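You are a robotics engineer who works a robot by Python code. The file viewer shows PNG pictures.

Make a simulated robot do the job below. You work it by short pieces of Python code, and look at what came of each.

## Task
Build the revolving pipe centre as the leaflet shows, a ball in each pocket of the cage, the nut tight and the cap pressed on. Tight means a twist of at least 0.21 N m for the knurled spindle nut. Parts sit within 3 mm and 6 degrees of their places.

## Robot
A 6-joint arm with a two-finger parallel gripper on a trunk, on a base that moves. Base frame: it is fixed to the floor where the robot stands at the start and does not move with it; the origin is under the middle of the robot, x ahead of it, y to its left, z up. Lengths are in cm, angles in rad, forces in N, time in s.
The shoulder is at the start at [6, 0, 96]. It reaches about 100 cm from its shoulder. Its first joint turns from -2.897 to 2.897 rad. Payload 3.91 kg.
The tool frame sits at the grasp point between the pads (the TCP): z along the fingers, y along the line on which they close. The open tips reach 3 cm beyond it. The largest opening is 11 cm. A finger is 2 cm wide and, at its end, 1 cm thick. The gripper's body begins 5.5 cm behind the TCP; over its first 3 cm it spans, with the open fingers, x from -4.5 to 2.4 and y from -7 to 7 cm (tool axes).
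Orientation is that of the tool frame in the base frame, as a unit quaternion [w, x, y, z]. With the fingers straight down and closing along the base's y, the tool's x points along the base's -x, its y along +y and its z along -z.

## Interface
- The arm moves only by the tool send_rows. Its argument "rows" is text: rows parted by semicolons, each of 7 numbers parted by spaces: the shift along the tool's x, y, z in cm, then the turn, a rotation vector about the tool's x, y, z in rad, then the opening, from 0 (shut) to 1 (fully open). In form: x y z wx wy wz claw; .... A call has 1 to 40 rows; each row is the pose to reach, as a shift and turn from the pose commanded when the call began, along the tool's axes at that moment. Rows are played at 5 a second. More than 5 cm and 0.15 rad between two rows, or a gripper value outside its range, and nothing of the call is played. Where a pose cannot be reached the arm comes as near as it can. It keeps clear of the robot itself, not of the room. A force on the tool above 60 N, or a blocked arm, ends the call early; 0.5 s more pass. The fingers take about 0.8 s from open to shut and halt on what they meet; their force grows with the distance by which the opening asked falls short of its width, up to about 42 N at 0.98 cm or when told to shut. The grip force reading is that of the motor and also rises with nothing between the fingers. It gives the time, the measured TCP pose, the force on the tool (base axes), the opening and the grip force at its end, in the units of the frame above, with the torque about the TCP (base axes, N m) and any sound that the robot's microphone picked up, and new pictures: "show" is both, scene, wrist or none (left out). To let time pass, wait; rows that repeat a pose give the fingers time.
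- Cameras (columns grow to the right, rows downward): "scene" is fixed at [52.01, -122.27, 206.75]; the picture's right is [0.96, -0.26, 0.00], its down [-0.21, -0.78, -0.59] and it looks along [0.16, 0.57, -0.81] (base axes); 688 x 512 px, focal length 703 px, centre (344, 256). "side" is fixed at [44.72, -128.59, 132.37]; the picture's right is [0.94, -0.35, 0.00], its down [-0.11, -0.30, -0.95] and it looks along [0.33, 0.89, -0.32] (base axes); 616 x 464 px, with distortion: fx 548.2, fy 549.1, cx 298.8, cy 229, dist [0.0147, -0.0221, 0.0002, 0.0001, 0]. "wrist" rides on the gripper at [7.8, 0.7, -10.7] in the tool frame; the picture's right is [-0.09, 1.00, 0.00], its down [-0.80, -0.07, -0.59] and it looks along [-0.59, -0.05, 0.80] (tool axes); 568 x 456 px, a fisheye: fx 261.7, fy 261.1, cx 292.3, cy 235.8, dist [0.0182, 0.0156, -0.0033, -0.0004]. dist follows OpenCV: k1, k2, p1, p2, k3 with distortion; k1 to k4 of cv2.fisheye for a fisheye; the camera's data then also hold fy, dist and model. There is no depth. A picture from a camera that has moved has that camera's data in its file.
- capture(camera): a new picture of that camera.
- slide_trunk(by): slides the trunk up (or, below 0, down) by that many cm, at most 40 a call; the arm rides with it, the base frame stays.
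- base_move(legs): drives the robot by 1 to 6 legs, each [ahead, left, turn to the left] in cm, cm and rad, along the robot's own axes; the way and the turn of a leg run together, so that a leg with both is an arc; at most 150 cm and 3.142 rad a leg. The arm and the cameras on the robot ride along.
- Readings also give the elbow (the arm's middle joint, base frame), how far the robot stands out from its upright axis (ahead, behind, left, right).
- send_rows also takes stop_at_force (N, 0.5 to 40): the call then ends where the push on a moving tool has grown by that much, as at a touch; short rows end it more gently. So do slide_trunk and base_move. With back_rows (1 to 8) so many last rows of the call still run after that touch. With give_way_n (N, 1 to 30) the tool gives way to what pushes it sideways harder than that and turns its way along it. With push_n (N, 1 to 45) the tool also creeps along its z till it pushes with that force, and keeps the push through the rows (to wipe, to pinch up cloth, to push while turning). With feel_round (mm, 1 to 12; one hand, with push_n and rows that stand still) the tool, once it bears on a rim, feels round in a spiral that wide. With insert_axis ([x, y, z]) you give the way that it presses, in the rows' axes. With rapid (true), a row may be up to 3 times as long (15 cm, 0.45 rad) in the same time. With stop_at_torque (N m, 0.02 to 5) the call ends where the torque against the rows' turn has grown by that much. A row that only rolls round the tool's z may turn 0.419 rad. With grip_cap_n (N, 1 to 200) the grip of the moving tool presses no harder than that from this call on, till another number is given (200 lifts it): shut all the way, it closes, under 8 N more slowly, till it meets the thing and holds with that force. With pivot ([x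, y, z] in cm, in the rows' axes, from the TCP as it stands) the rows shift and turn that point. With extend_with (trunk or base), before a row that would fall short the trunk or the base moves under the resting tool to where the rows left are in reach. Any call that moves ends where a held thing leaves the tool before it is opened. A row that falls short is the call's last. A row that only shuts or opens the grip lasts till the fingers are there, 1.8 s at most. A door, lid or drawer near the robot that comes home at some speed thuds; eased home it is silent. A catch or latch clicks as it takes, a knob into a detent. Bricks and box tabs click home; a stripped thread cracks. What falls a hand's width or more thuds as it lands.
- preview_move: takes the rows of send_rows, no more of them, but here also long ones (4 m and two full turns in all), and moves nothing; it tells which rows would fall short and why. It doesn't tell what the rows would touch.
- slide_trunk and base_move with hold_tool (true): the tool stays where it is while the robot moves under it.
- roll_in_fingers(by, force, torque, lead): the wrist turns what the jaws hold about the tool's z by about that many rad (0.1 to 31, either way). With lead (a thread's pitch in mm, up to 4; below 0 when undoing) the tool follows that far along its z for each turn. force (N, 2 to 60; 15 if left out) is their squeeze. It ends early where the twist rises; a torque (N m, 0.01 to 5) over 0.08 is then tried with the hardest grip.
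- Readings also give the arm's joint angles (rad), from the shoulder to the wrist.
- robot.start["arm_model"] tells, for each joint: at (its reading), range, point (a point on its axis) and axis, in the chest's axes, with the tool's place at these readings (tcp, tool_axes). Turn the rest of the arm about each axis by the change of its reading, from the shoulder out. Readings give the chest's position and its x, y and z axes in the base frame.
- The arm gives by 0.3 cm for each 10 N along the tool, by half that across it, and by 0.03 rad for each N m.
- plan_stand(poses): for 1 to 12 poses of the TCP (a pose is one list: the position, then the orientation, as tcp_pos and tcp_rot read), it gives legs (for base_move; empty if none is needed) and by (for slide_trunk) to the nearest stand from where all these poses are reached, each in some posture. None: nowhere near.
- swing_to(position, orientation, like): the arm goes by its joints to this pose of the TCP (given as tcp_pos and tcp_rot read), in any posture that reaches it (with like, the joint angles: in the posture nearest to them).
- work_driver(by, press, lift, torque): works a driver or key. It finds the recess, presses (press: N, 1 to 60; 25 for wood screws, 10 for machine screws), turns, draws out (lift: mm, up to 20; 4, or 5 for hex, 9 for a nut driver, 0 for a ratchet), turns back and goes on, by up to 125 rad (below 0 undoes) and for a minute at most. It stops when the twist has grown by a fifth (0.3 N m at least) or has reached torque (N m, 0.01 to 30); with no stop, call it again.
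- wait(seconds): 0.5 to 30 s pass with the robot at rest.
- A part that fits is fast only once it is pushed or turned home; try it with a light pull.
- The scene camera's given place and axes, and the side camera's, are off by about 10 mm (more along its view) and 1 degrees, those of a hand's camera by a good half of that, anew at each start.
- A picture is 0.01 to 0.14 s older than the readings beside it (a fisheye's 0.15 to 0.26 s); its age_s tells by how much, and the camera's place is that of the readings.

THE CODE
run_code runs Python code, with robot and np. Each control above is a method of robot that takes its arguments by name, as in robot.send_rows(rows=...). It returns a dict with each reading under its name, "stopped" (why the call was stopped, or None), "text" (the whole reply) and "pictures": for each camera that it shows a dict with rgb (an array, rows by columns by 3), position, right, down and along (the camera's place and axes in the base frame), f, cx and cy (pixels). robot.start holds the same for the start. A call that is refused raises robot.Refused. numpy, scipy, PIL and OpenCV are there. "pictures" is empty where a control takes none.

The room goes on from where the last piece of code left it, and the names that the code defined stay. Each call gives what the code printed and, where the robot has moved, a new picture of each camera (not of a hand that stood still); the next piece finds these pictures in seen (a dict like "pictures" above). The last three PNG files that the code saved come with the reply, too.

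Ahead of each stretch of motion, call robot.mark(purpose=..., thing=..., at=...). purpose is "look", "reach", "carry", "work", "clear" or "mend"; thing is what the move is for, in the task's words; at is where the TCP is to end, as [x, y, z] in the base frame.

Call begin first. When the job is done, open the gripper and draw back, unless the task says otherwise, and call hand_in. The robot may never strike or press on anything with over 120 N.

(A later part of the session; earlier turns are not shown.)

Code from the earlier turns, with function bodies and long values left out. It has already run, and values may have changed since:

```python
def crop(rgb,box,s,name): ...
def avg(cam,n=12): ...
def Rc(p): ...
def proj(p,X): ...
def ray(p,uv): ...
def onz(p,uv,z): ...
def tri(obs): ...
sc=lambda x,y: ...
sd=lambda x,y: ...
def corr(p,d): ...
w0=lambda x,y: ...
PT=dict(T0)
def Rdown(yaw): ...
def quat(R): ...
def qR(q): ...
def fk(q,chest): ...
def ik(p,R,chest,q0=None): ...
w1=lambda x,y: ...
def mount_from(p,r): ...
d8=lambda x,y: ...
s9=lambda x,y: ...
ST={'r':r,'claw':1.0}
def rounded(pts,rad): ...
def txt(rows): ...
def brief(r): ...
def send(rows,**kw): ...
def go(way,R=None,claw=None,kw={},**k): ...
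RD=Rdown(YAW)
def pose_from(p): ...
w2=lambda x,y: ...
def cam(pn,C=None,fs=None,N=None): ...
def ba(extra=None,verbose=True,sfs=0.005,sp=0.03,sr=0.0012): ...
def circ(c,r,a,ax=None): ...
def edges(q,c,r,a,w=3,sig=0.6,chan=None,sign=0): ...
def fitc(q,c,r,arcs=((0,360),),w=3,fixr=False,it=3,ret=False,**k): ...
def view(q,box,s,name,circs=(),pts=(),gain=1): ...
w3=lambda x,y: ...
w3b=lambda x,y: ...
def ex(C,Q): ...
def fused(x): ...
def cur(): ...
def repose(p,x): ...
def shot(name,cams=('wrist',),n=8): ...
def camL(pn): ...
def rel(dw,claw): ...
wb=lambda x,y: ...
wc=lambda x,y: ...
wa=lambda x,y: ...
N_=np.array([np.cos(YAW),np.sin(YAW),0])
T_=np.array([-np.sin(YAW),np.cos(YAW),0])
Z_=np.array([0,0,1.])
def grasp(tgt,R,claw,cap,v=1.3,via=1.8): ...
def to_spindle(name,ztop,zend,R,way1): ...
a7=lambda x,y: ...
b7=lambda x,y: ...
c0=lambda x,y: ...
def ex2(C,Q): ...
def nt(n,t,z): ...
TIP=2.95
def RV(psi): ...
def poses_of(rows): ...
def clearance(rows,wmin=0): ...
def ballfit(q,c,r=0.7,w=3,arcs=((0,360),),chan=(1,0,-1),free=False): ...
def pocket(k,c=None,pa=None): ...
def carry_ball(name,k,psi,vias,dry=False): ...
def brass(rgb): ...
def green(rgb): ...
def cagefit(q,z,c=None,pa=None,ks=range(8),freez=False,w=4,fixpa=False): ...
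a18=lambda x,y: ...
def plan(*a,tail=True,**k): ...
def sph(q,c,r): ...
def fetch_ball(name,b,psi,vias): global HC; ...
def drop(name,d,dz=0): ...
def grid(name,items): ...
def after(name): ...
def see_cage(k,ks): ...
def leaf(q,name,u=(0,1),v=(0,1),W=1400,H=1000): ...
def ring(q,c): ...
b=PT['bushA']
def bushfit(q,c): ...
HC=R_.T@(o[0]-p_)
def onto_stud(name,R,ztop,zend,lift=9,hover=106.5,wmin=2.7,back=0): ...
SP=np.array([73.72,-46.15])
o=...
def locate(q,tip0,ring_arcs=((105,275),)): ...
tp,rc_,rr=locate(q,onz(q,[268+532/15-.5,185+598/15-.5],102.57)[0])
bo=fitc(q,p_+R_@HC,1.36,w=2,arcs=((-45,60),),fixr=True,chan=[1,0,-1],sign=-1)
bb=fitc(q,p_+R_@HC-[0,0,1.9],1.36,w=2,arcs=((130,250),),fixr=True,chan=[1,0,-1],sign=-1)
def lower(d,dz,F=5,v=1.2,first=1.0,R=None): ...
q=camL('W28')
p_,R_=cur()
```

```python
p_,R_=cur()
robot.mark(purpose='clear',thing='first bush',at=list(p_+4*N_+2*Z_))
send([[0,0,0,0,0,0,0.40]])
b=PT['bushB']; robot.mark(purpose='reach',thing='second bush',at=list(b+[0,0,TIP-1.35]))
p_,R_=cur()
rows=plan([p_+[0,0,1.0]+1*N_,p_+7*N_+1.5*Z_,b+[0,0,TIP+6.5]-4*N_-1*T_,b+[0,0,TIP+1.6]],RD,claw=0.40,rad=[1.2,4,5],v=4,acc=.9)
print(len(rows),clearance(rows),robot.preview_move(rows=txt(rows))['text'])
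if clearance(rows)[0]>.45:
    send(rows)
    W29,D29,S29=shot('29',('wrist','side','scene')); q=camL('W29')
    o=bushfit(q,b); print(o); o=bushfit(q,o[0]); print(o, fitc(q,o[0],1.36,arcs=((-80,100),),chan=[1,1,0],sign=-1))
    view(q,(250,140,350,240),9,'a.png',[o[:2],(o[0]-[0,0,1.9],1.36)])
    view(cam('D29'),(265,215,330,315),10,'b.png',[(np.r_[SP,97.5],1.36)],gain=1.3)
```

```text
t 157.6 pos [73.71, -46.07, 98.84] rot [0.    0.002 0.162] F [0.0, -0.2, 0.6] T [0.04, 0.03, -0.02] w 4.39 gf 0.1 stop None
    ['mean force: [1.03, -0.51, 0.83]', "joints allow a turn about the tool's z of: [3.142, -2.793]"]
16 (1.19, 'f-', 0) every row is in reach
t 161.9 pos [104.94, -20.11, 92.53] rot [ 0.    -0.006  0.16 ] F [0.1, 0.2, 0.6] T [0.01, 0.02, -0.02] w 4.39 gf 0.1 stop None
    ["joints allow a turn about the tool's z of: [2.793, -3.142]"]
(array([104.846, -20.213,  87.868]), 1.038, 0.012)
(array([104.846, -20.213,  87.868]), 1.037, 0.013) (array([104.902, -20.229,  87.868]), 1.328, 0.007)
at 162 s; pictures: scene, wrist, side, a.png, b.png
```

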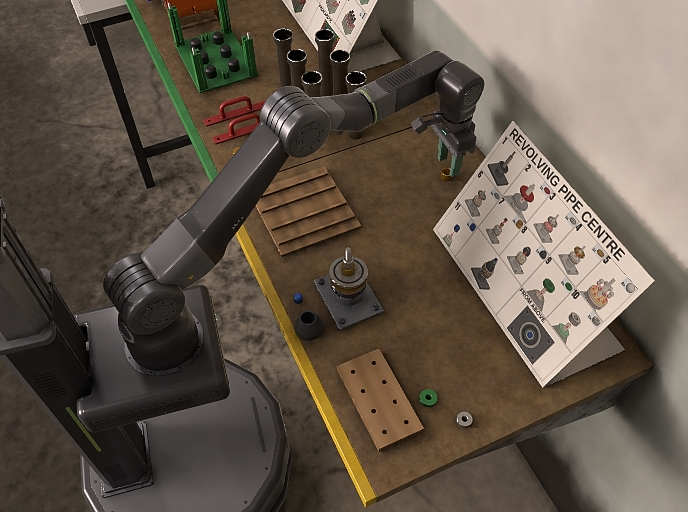

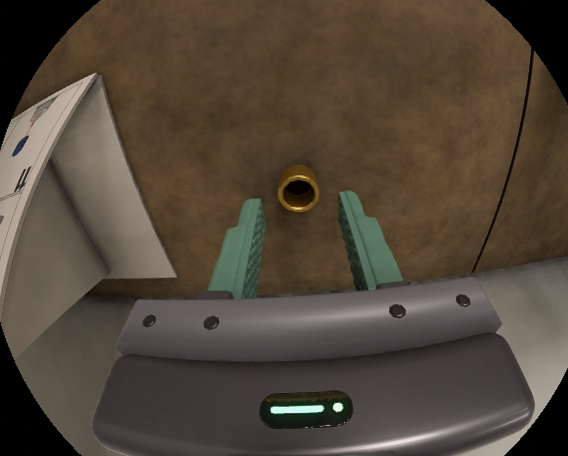

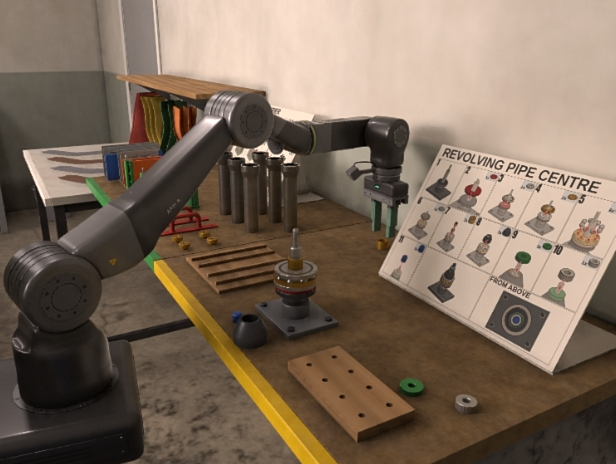

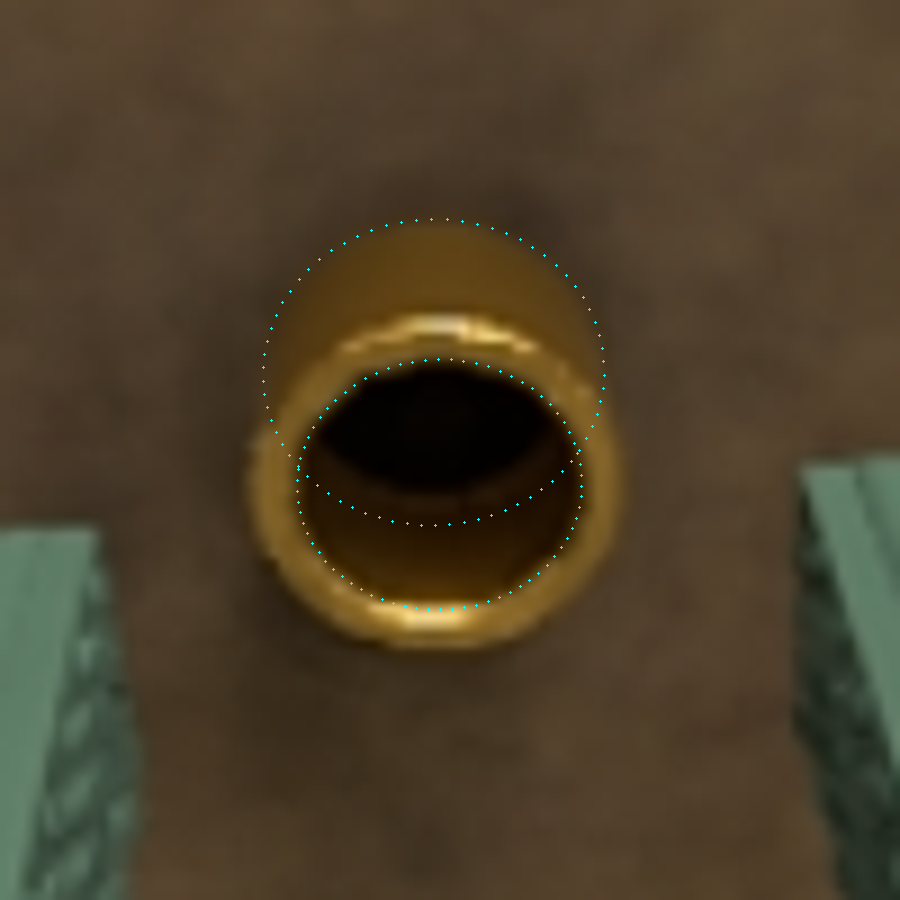

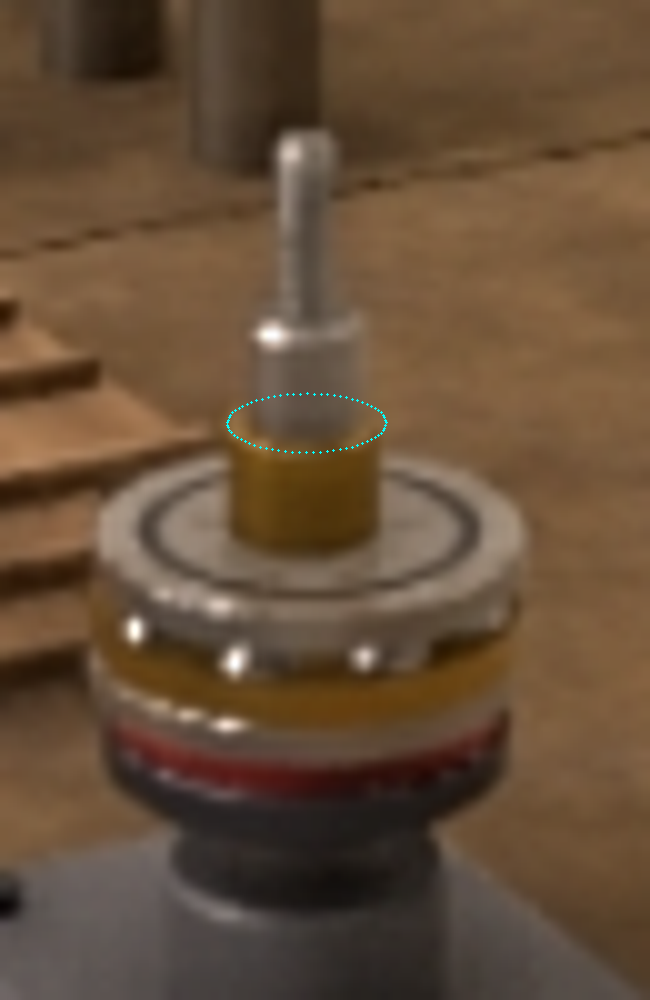

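```python
_cur=cur
def with_cmd(Rcmd,fn):
    global cur
    cur=lambda:(_cur()[0],Rcmd)
    try: return fn()
    finally: cur=_cur
with_cmd(RD,lambda:grasp(np.r_[o[0][:2]+[.02,0],87.86+TIP-1.35],RD,0.38,25))
W30=shot('30'); q=camL('W30'); p_,R_=cur(); o=bushfit(q,o[0]); HC=R_.T@(o[0]-p_); print(o,HC)
if 2.5<ST['r']['grip_width']<2.9:
    with_cmd(RD,lambda:onto_stud('second bush',RD,102.0,99.4,back=3))
    W31,D31=shot('31',('wrist','side')); q=camL('W31'); p_,R_=cur()
    tp,rc_,rr=locate(q,np.r_[SP,102.57])
    bo=fitc(q,p_+R_@HC,1.36,w=2,arcs=((-45,60),),fixr=True,chan=[1,0,-1],sign=-1)
    print('bush top',bo,'pred',p_+R_@HC)
    view(q,(240,110,360,255),7.5,'a.png',[(rc_,rr),(tp,.41),(p_+R_@HC,1.36),(p_+R_@HC-[0,0,1.9],1.36)],gain=1.4)
    view(cam('D31'),(272,210,322,270),18,'c.png',[(p_+R_@HC,1.36),(p_+R_@HC-[0,0,1.8],1.36),(np.r_[SP,102.57],.41),(np.r_[SP,99.2],1),(np.r_[SP,97.5],1.36)],gain=1.4)
```

```text
t 164.3 pos [104.78, -20.02, 89.48] rot [ 0.    -0.006  0.16 ] F [0.4, -0.7, 1.1] T [-0.02, -0.03, 0.0] w 2.57 gf 23.9 stop None
    ['mean force: [-0.04, 0.35, -0.31]', "joints allow a turn about the tool's z of: [2.793, -3.142]"]
(array([104.892, -20.131,  87.868]), 1.051, 0.011) [-0.109  0.014  1.668]
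19 (0.8, 'f+', 18)
t 169.0 pos [73.61, -46.22, 103.45] rot [ 0.    -0.006  0.16 ] F [0.3, 0.5, 0.1] T [0.03, 0.02, 0.01] w 2.57 gf 24.6 stop None
    ["joints allow a turn about the tool's z of: [3.142, -2.793]"]
tip (array([ 73.805, -46.038, 102.57 ]), 0.407, 0.012) ring (array([ 73.745, -46.076,  95.6  ]), 2.981, 0.007) (array([ 73.765, -46.075,  95.6  ]), 2.612, 0.007)
bush top (array([ 73.832, -46.211, 101.698]), 1.36, 0.007) pred [ 73.785 -46.211 101.698]
at 169 s; pictures: scene, wrist, side, a.png, c.png
```

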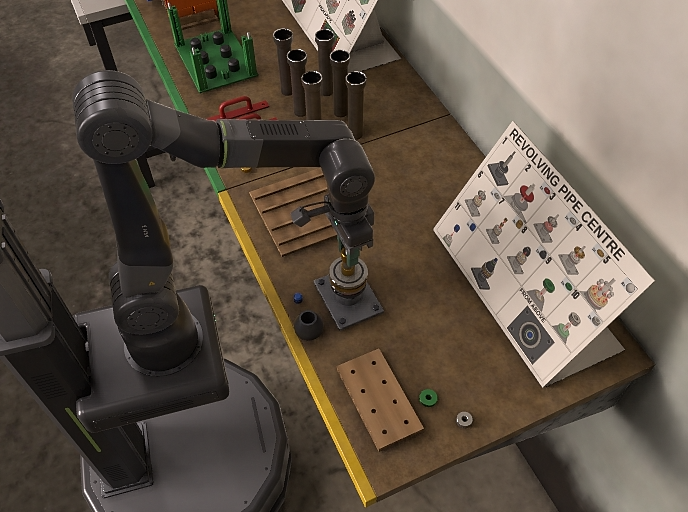

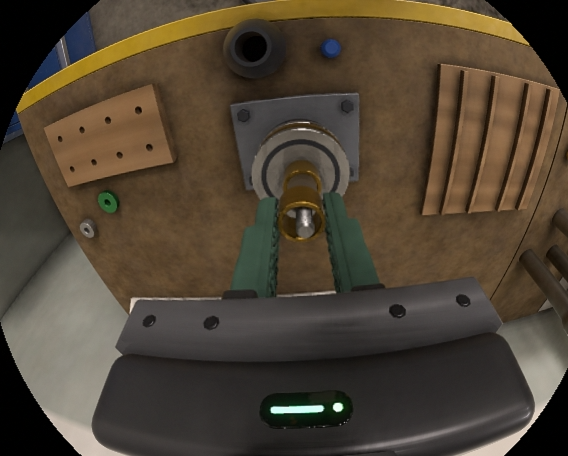

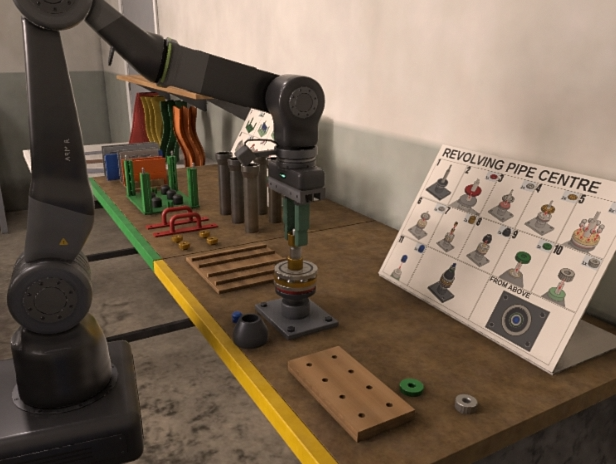

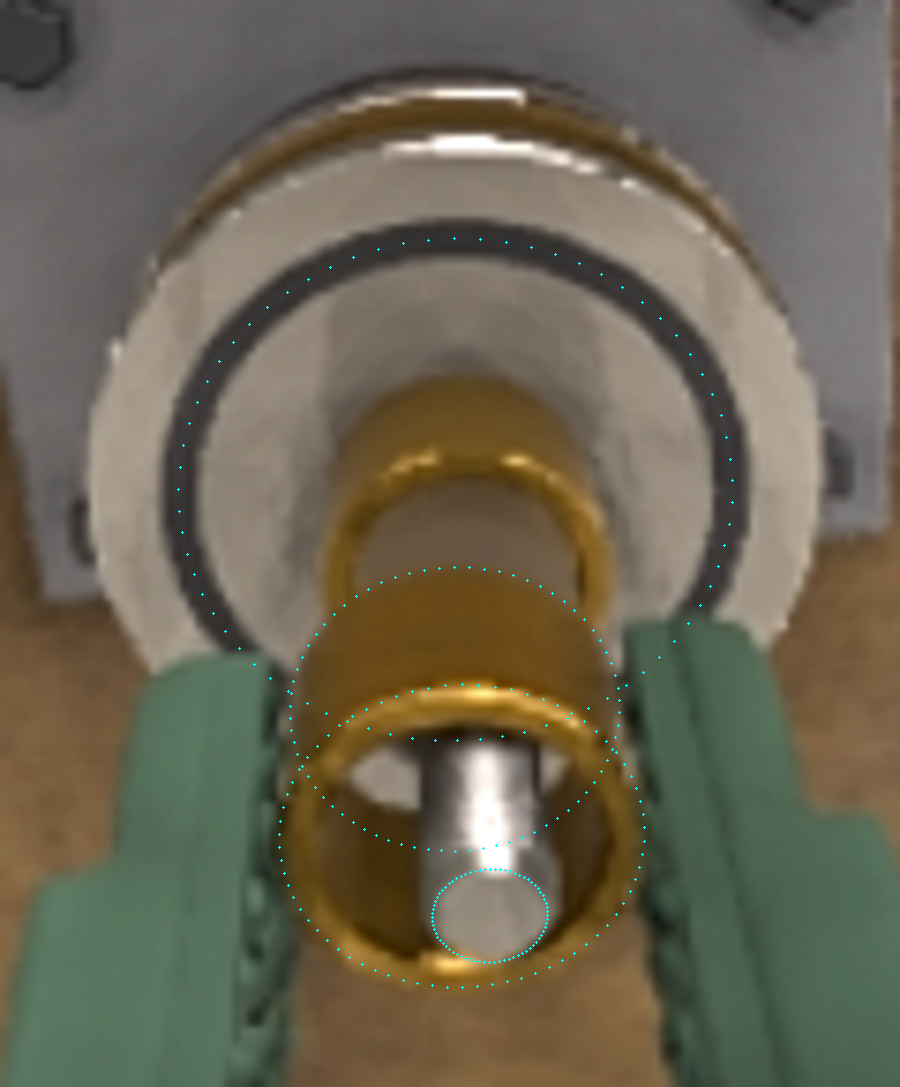

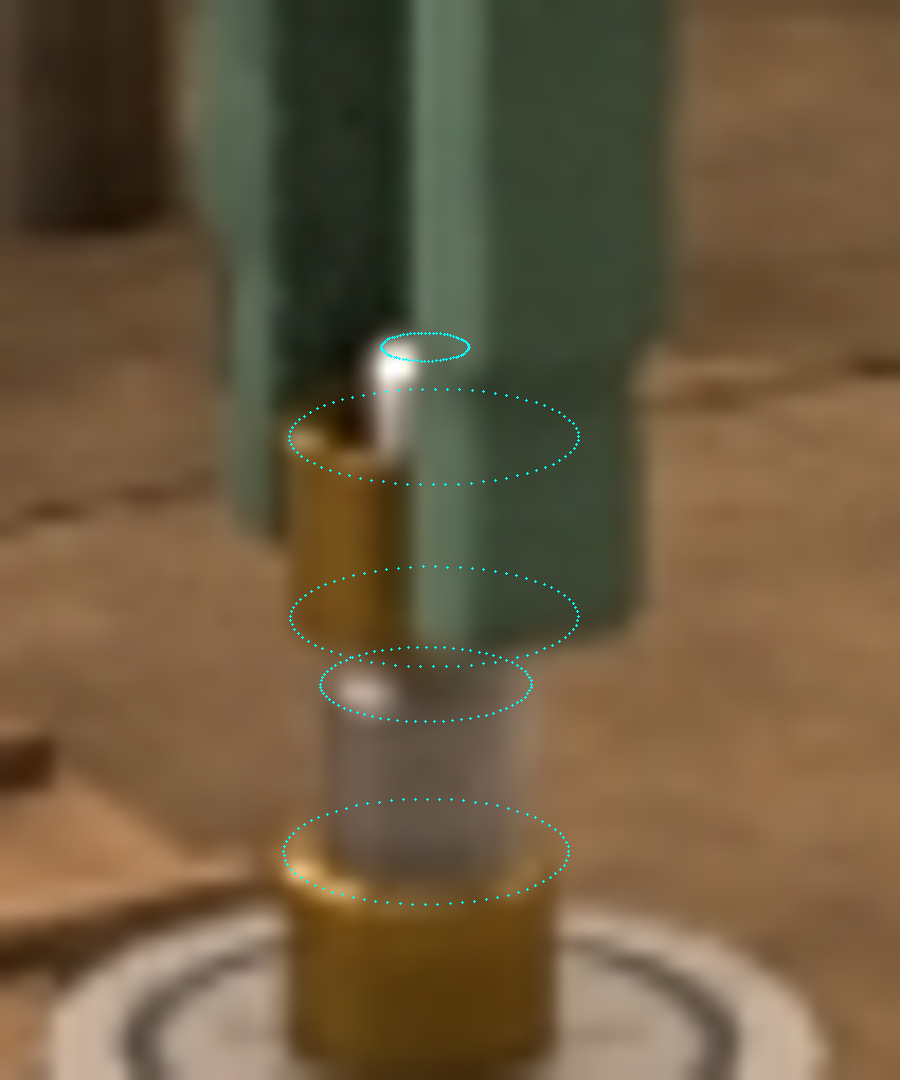

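```python
lower((0.02*N_+0.16*T_)[:2],99.12-(p_+R_@HC)[2],F=10,first=0.15,R=RD)
W32,D32=shot('32',('wrist','side')); q=camL('W32'); p_,R_=cur(); print(p_+R_@HC)
view(q,(230,130,370,300),6,'a.png',[(p_+R_@HC,1.36)],gain=1.4)
view(cam('D32'),(265,215,330,315),10,'b.png',[(p_+R_@HC,1.36)],gain=1.3)
qs=cam('D0'); cb=np.r_[PT['cone'][:2],85.95]
view(qs,(225,300,280,355),18,'c.png',[(PT['cone'],1.35),(PT['cone'],1.7),(cb,2.8)],gain=1.5)
```

```text
t 170.6 pos [73.66, -46.08, 100.95] rot [ 0.002 -0.002  0.162] F [0.1, -2.0, 4.6] T [-0.05, -0.09, -0.02] w 2.57 gf 24.5 stop None
    ["joints allow a turn about the tool's z of: [3.142, -2.793]"]
[ 73.784 -46.049  99.276]
at 171 s; pictures: scene, wrist, side, a.png, b.png, c.png
```

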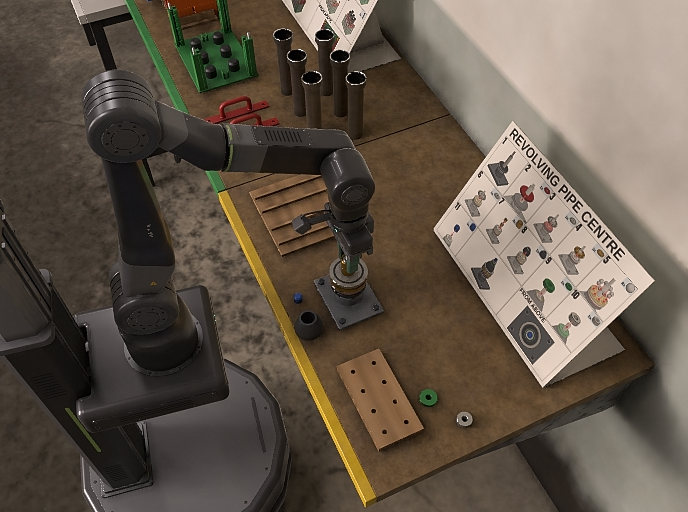

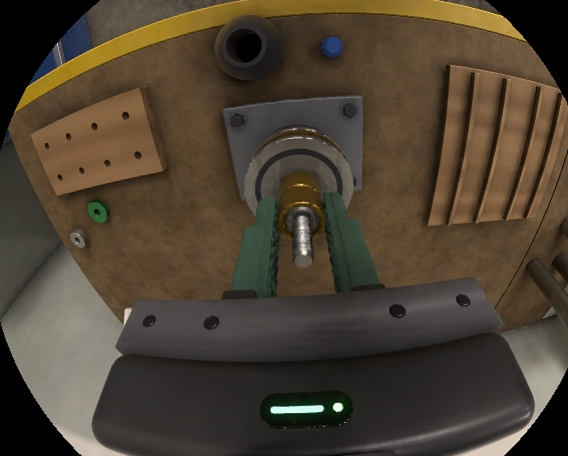

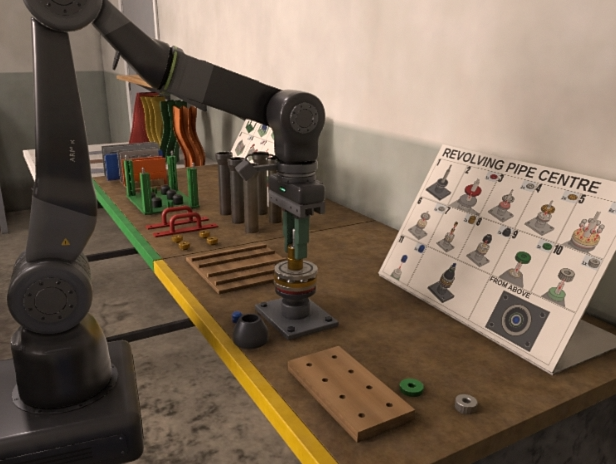

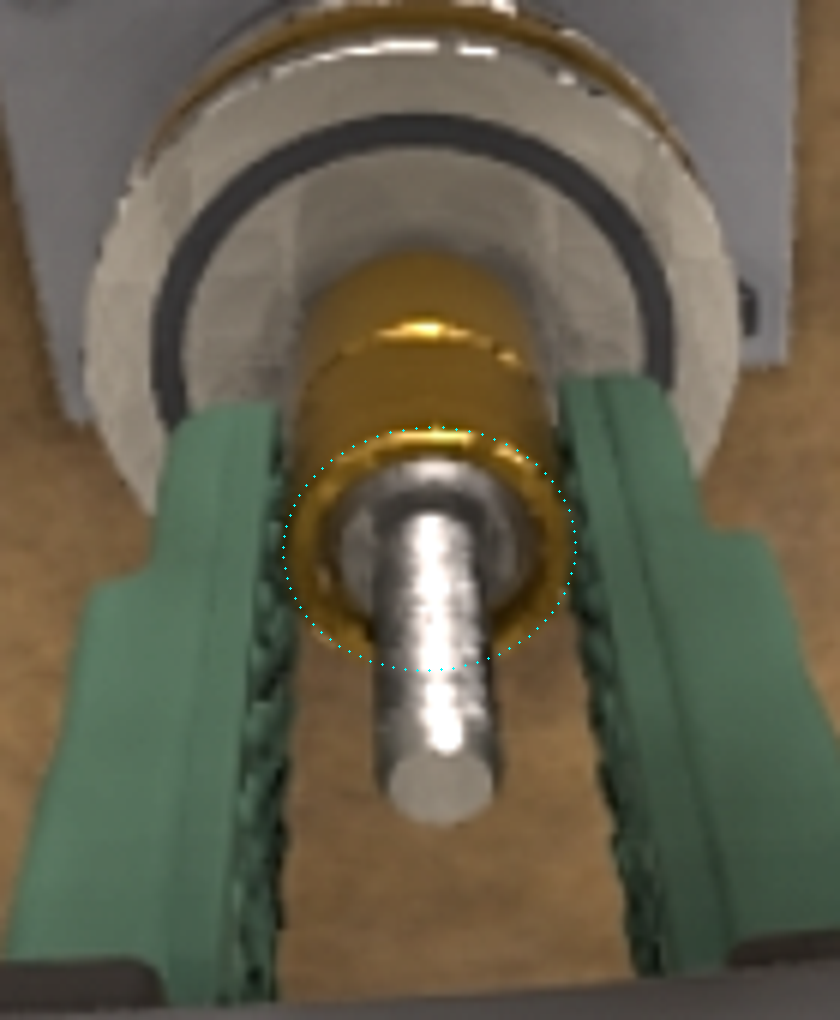

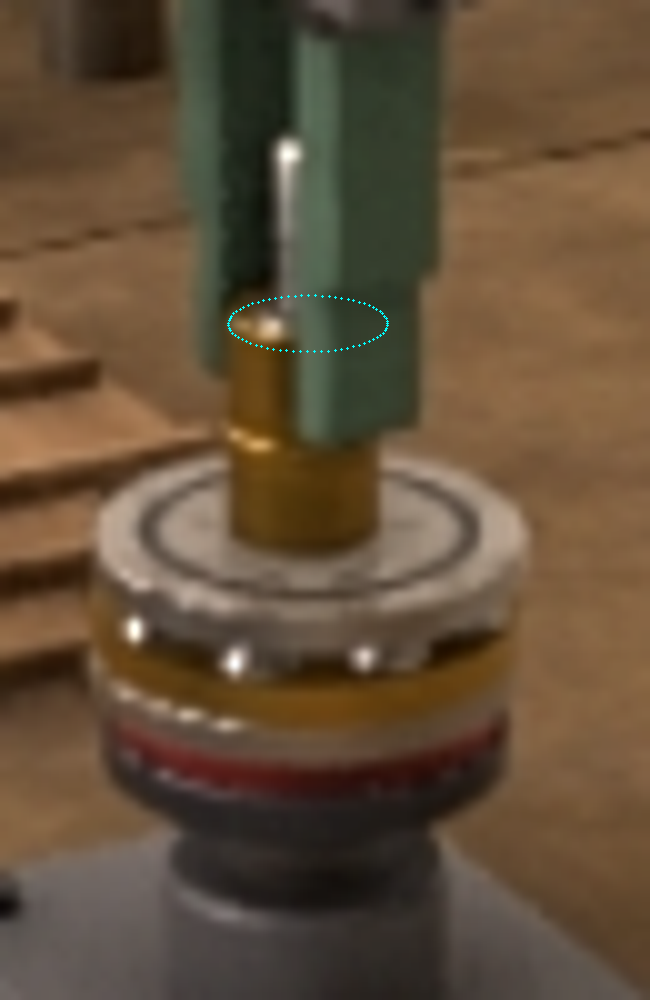

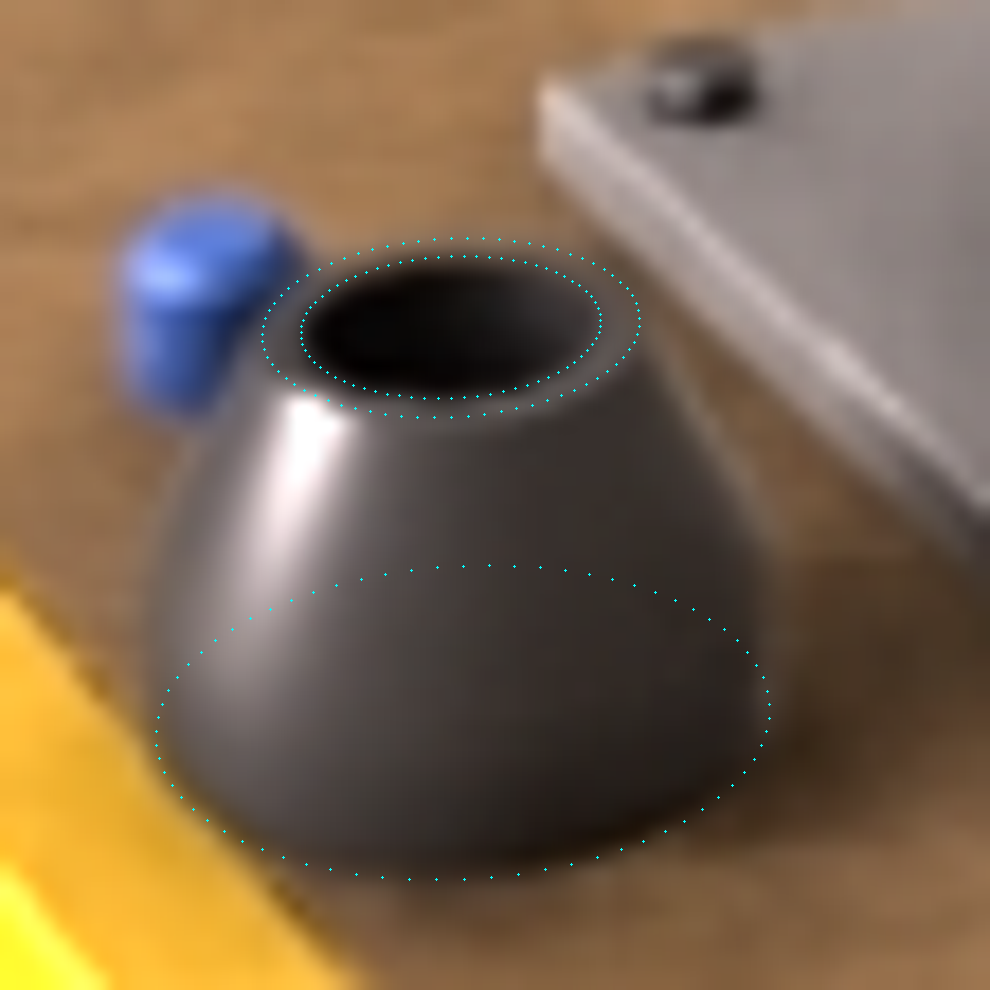

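```python
p_,R_=cur()
robot.mark(purpose='clear',thing='second bush',at=list(p_-4*N_+1*Z_))
send([[0,0,-0.1,0,0,0,0.40]])
b=PT['cone']; robot.mark(purpose='reach',thing='cone',at=list(np.r_[b[:2],86.35+TIP]))
p_,R_=cur()
rows=plan([p_+[0,0,0.8]-1.5*N_,np.r_[b[:2],p_[2]+.3]+1*T_,np.r_[b[:2],90.6+TIP]],RD,claw=0.65,rad=[1.2,5],claw_span=(.2,.8),v=3,acc=.8)
print(len(rows),clearance(rows))
if clearance(rows)[0]>.45:
    send(rows)
    W33,D33,S33=shot('33',('wrist','side','scene')); q=camL('W33')
    o=fitc(q,b,1.33,w=4,chan=[1,1,1],sign=1); print(o)
    view(q,(220,110,380,270),6,'a.png',[o[:2],(np.r_[o[0][:2],86.05],2.9),(np.r_[o[0][:2],87.3],2.9)],gain=1.6)
    view(cam('D33'),(265,215,330,315),10,'b.png',gain=1.3)
    view(cam('W12'),(35,145,145,220),9,'c.png',[(np.r_[b[:2],86.05],2.9),(np.r_[b[:2],87.3],2.9)],gain=1.6)
```

```text
t 172.0 pos [73.62, -46.09, 100.89] rot [0.002 0.    0.162] F [0.2, 0.3, -0.6] T [-0.02, -0.02, 0.01] w 4.34 gf 0.0 stop None
    ["joints allow a turn about the tool's z of: [3.142, -2.793]"]
10 (1.16, 'f+', 1)
t 174.3 pos [64.12, -50.87, 93.61] rot [-0.002  0.     0.158] F [-0.1, -1.0, 0.3] T [-0.01, 0.01, -0.02] w 7.15 gf 0.1 stop None
    ["joints allow a turn about the tool's z of: [3.142, -2.618]"]
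(array([ 64.145, -50.923,  89.954]), 1.368, 0.007)
at 174 s; pictures: scene, wrist, side, a.png, b.png, c.png
```

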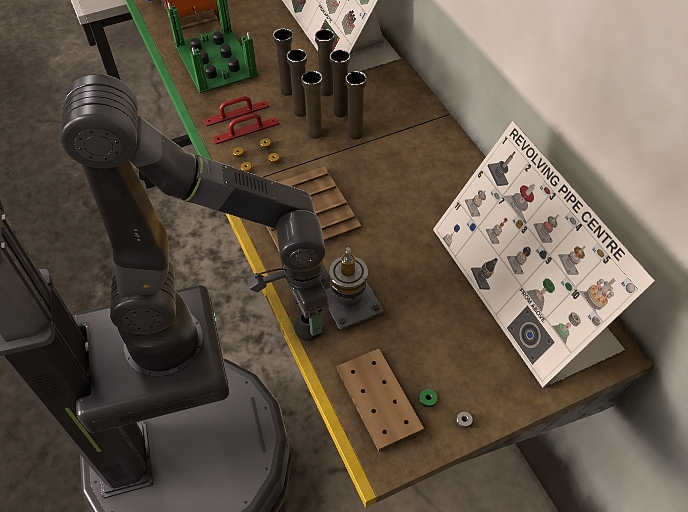

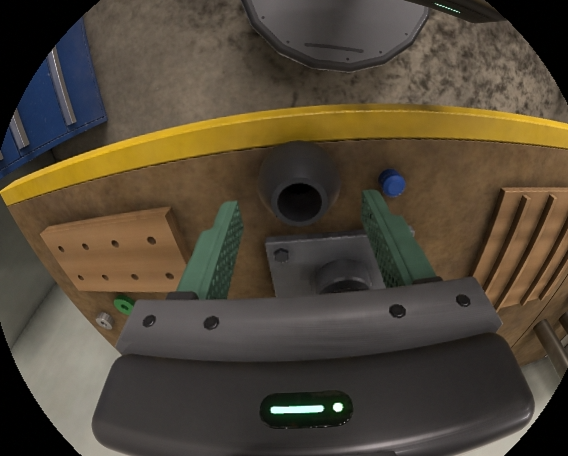

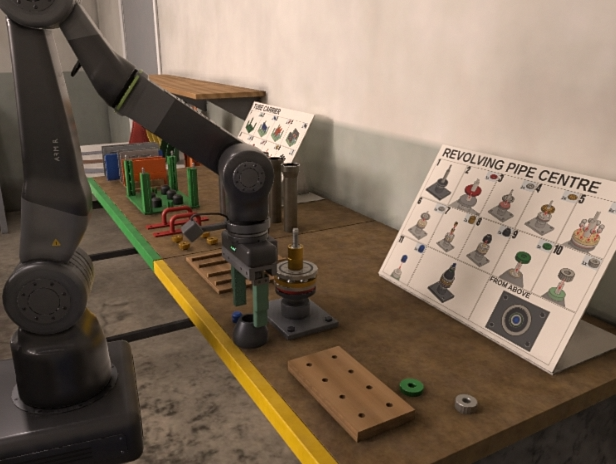

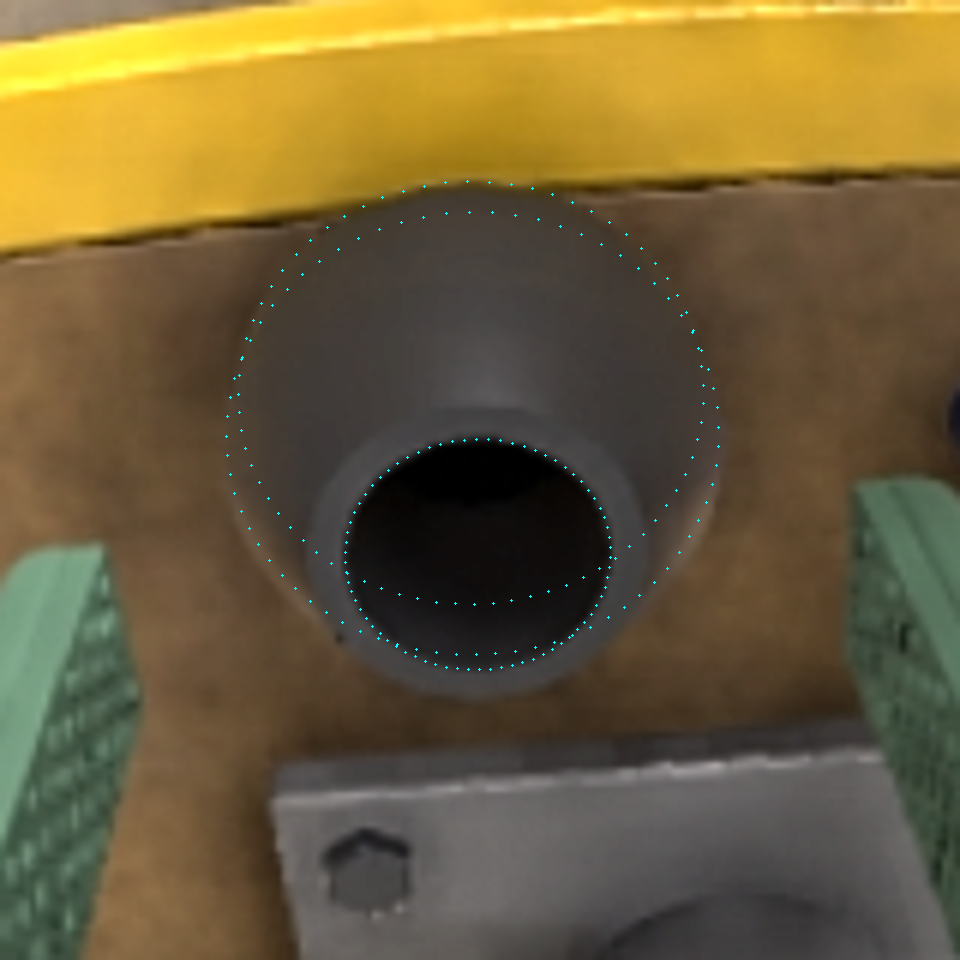

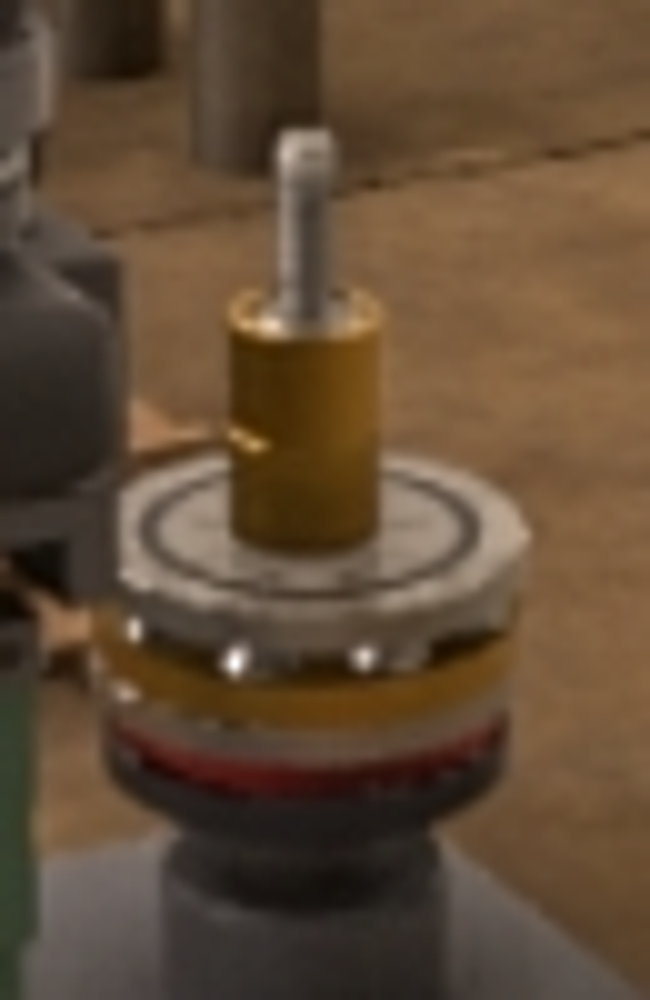

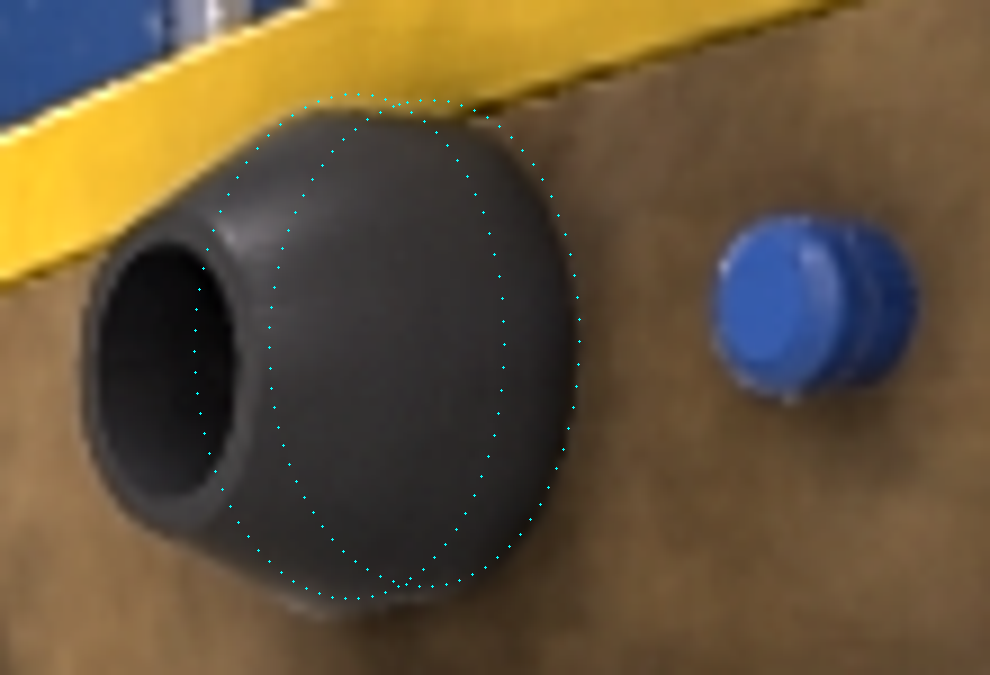

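```python
grasp(np.r_[o[0][:2],86.38+TIP],RD,0.63,35,v=1.4)
W34=shot('34'); q=camL('W34'); p_,R_=cur(); o=fitc(q,o[0],1.36,w=4,chan=[1,1,1],sign=1); HC=R_.T@(o[0]-p_); print(o,HC)
view(q,(220,140,380,290),5,'b.png',[o[:2]],gain=1.6)
if 5.5<ST['r']['grip_width']<6.1:
    off=-RD@HC; robot.mark(purpose='carry',thing='cone',at=list(np.r_[SP,99.45]+off))
    d=np.r_[o[0][:2]-SP,0]; d/=np.linalg.norm(d)
    rows=plan([np.r_[o[0][:2],107.5]+off,np.r_[SP,108.8]+off+3.5*d,np.r_[SP,108.3]+off,np.r_[SP,103.9]+off],RD,rad=[6,2,1.2],acc=.7,v=3.2,v1=.15)
    worst=99
    for p,R,c_ in poses_of(rows):
        t=p+R@HC; h=np.linalg.norm(t[:2]-SP); zb=t[2]-3.9
        if h>0.45:
            for zt,r_ in((102.6,.5),(99.4,1.36),(95.6,3.75)): worst=min(worst,max(zb-zt,h-2.9-r_))
    print(len(rows),clearance(rows,5.8),'cone clearance',worst)
    if worst>.4:
        send(rows)
        W35,D35=shot('35',('wrist','side')); q=camL('W35'); p_,R_=cur()
        oc=fitc(q,p_+R_@HC,1.36,w=2,chan=[1,1,1],sign=1,arcs=((-120,130),)); print('cone',oc,'pred',p_+R_@HC)
        view(q,(235,115,365,275),6.5,'a.png',[(np.r_[SP,95.6],2.8),(np.r_[SP,102.57],.41),(p_+R_@HC,1.36)],gain=1.5)
        view(cam('D35'),(267,200,327,280),13,'c.png',[(p_+R_@HC,1.7),(p_+R_@HC-[0,0,3.85],2.9),(np.r_[SP,97.5],1.33)],gain=1.4)
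```

```text
t 176.7 pos [64.12, -50.74, 89.27] rot [0.002 0.004 0.156] F [-0.2, -1.2, 0.4] T [-0.08, 0.09, -0.03] w 5.75 gf 34.0 stop None
    ['mean force: [-0.71, 0.7, 0.86]', "joints allow a turn about the tool's z of: [3.142, -2.618]"]
(array([ 64.087, -50.798,  89.954]), 1.367, 0.005) [ 0.004  0.018 -0.665]
15 (2.02, 'f+', 14) cone clearance 1.2814459997726004
t 179.9 pos [73.68, -46.24, 103.39] rot [ 0.    -0.002  0.164] F [-0.4, 0.2, -4.2] T [0.01, 0.02, 0.01] w 5.75 gf 33.8 stop None
    ["joints allow a turn about the tool's z of: [3.142, -2.793]"]
cone (array([ 73.686, -46.195, 104.031]), 1.367, 0.007) pred [ 73.679 -46.195 104.031]
at 180 s; pictures: scene, wrist, side, b.png, a.png, c.png
```

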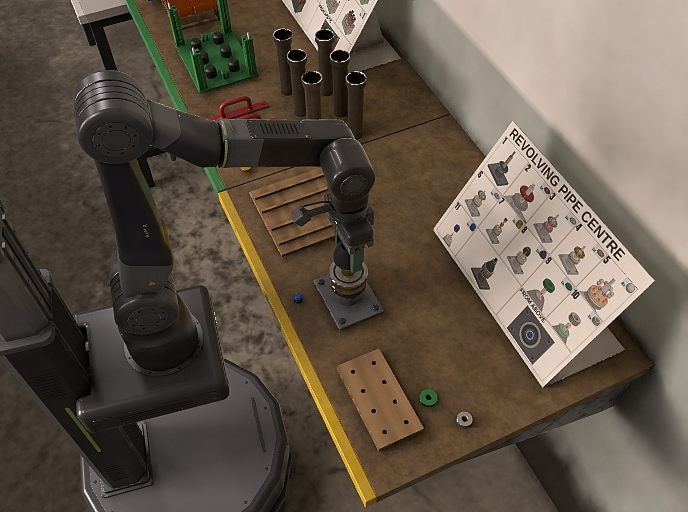

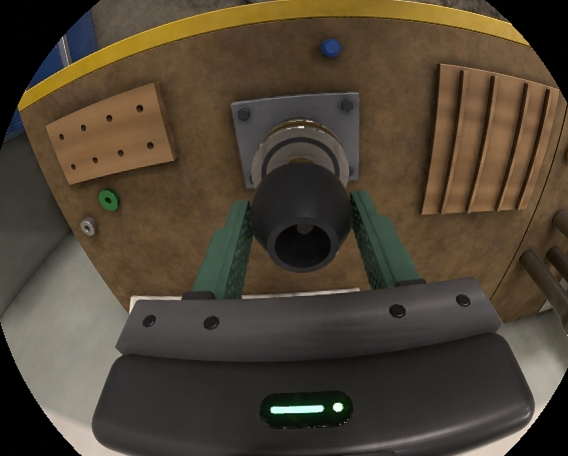

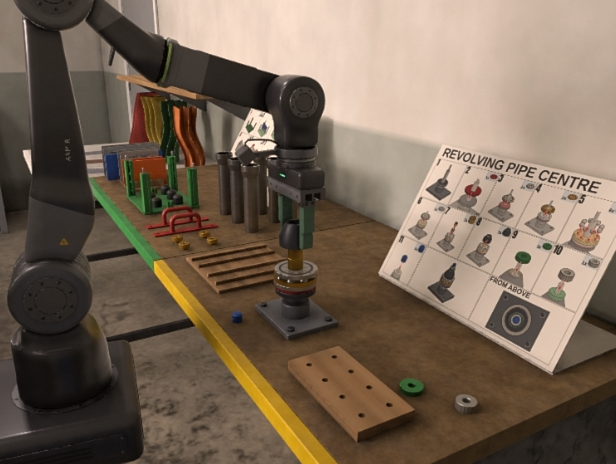

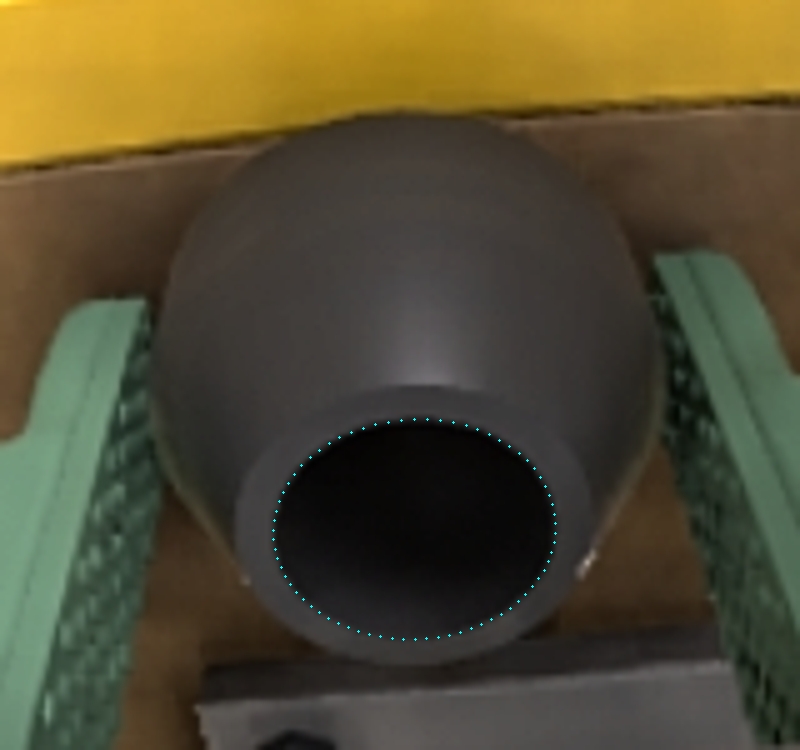

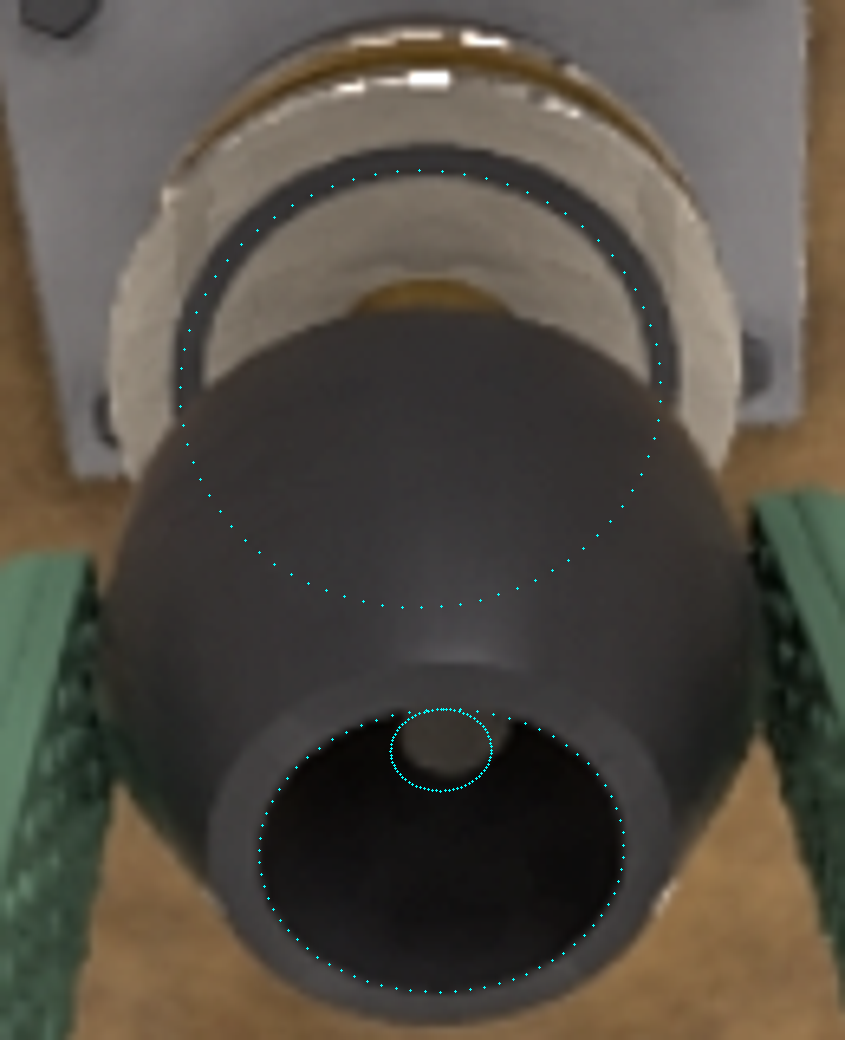

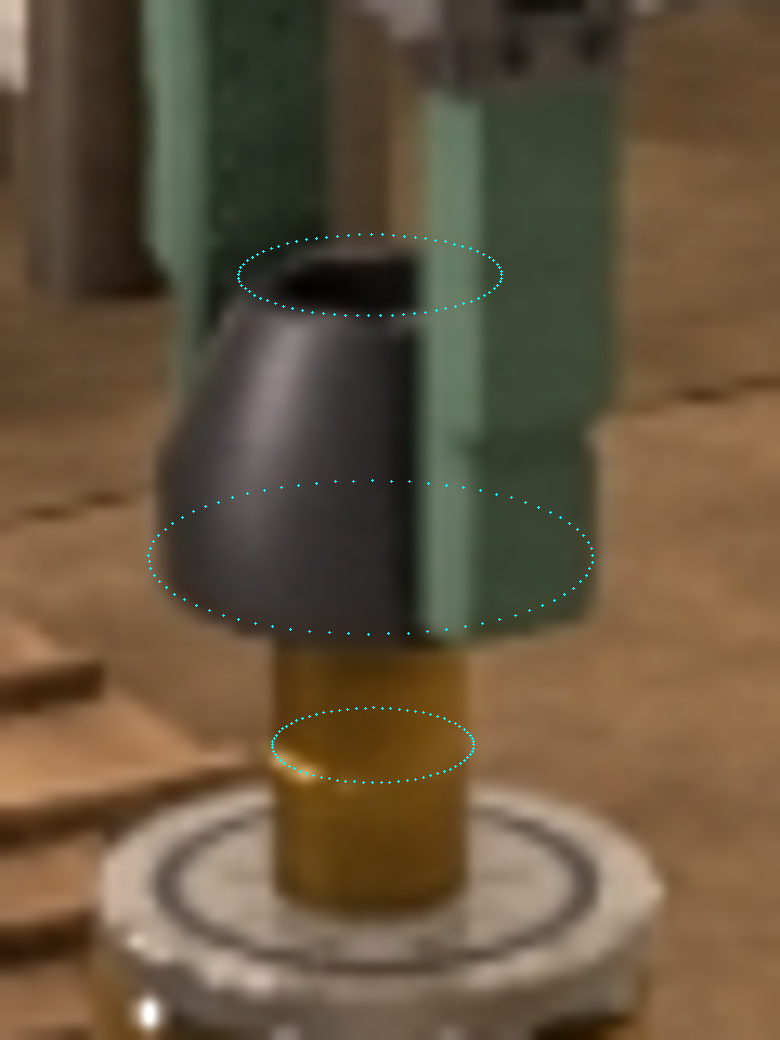

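```python
lower((-0.05*N_+0.125*T_)[:2],99.3-(p_+R_@HC)[2],F=10,first=0.25)
W36,D36=shot('36',('wrist','side')); q=camL('W36'); p_,R_=cur(); print(p_+R_@HC)
view(q,(225,130,380,300),5.5,'a.png',[(p_+R_@HC,1.36)],gain=1.5)
view(cam('D36'),(265,215,330,315),10,'b.png',[(p_+R_@HC,1.7)],gain=1.3)
```

```text
t 183.1 pos [73.55, -46.08, 98.88] rot [0.    0.    0.164] F [-0.3, -0.8, -2.9] T [0.03, 0.02, -0.01] w 5.75 gf 33.8 stop stopped in row 10: the force on the tool changed by as much as was asked; the commanded pose now lies on the row's line, as far along as the tool got
    ["joints allow a turn about the tool's z of: [3.142, -2.793]", "stopped in row 10: the force on the tool changed by as much as was asked; the commanded pose now lies on the row's line, as far along as the tool got"]
[ 73.635 -46.116  99.605]
at 183 s; pictures: scene, wrist, side, a.png, b.png
```

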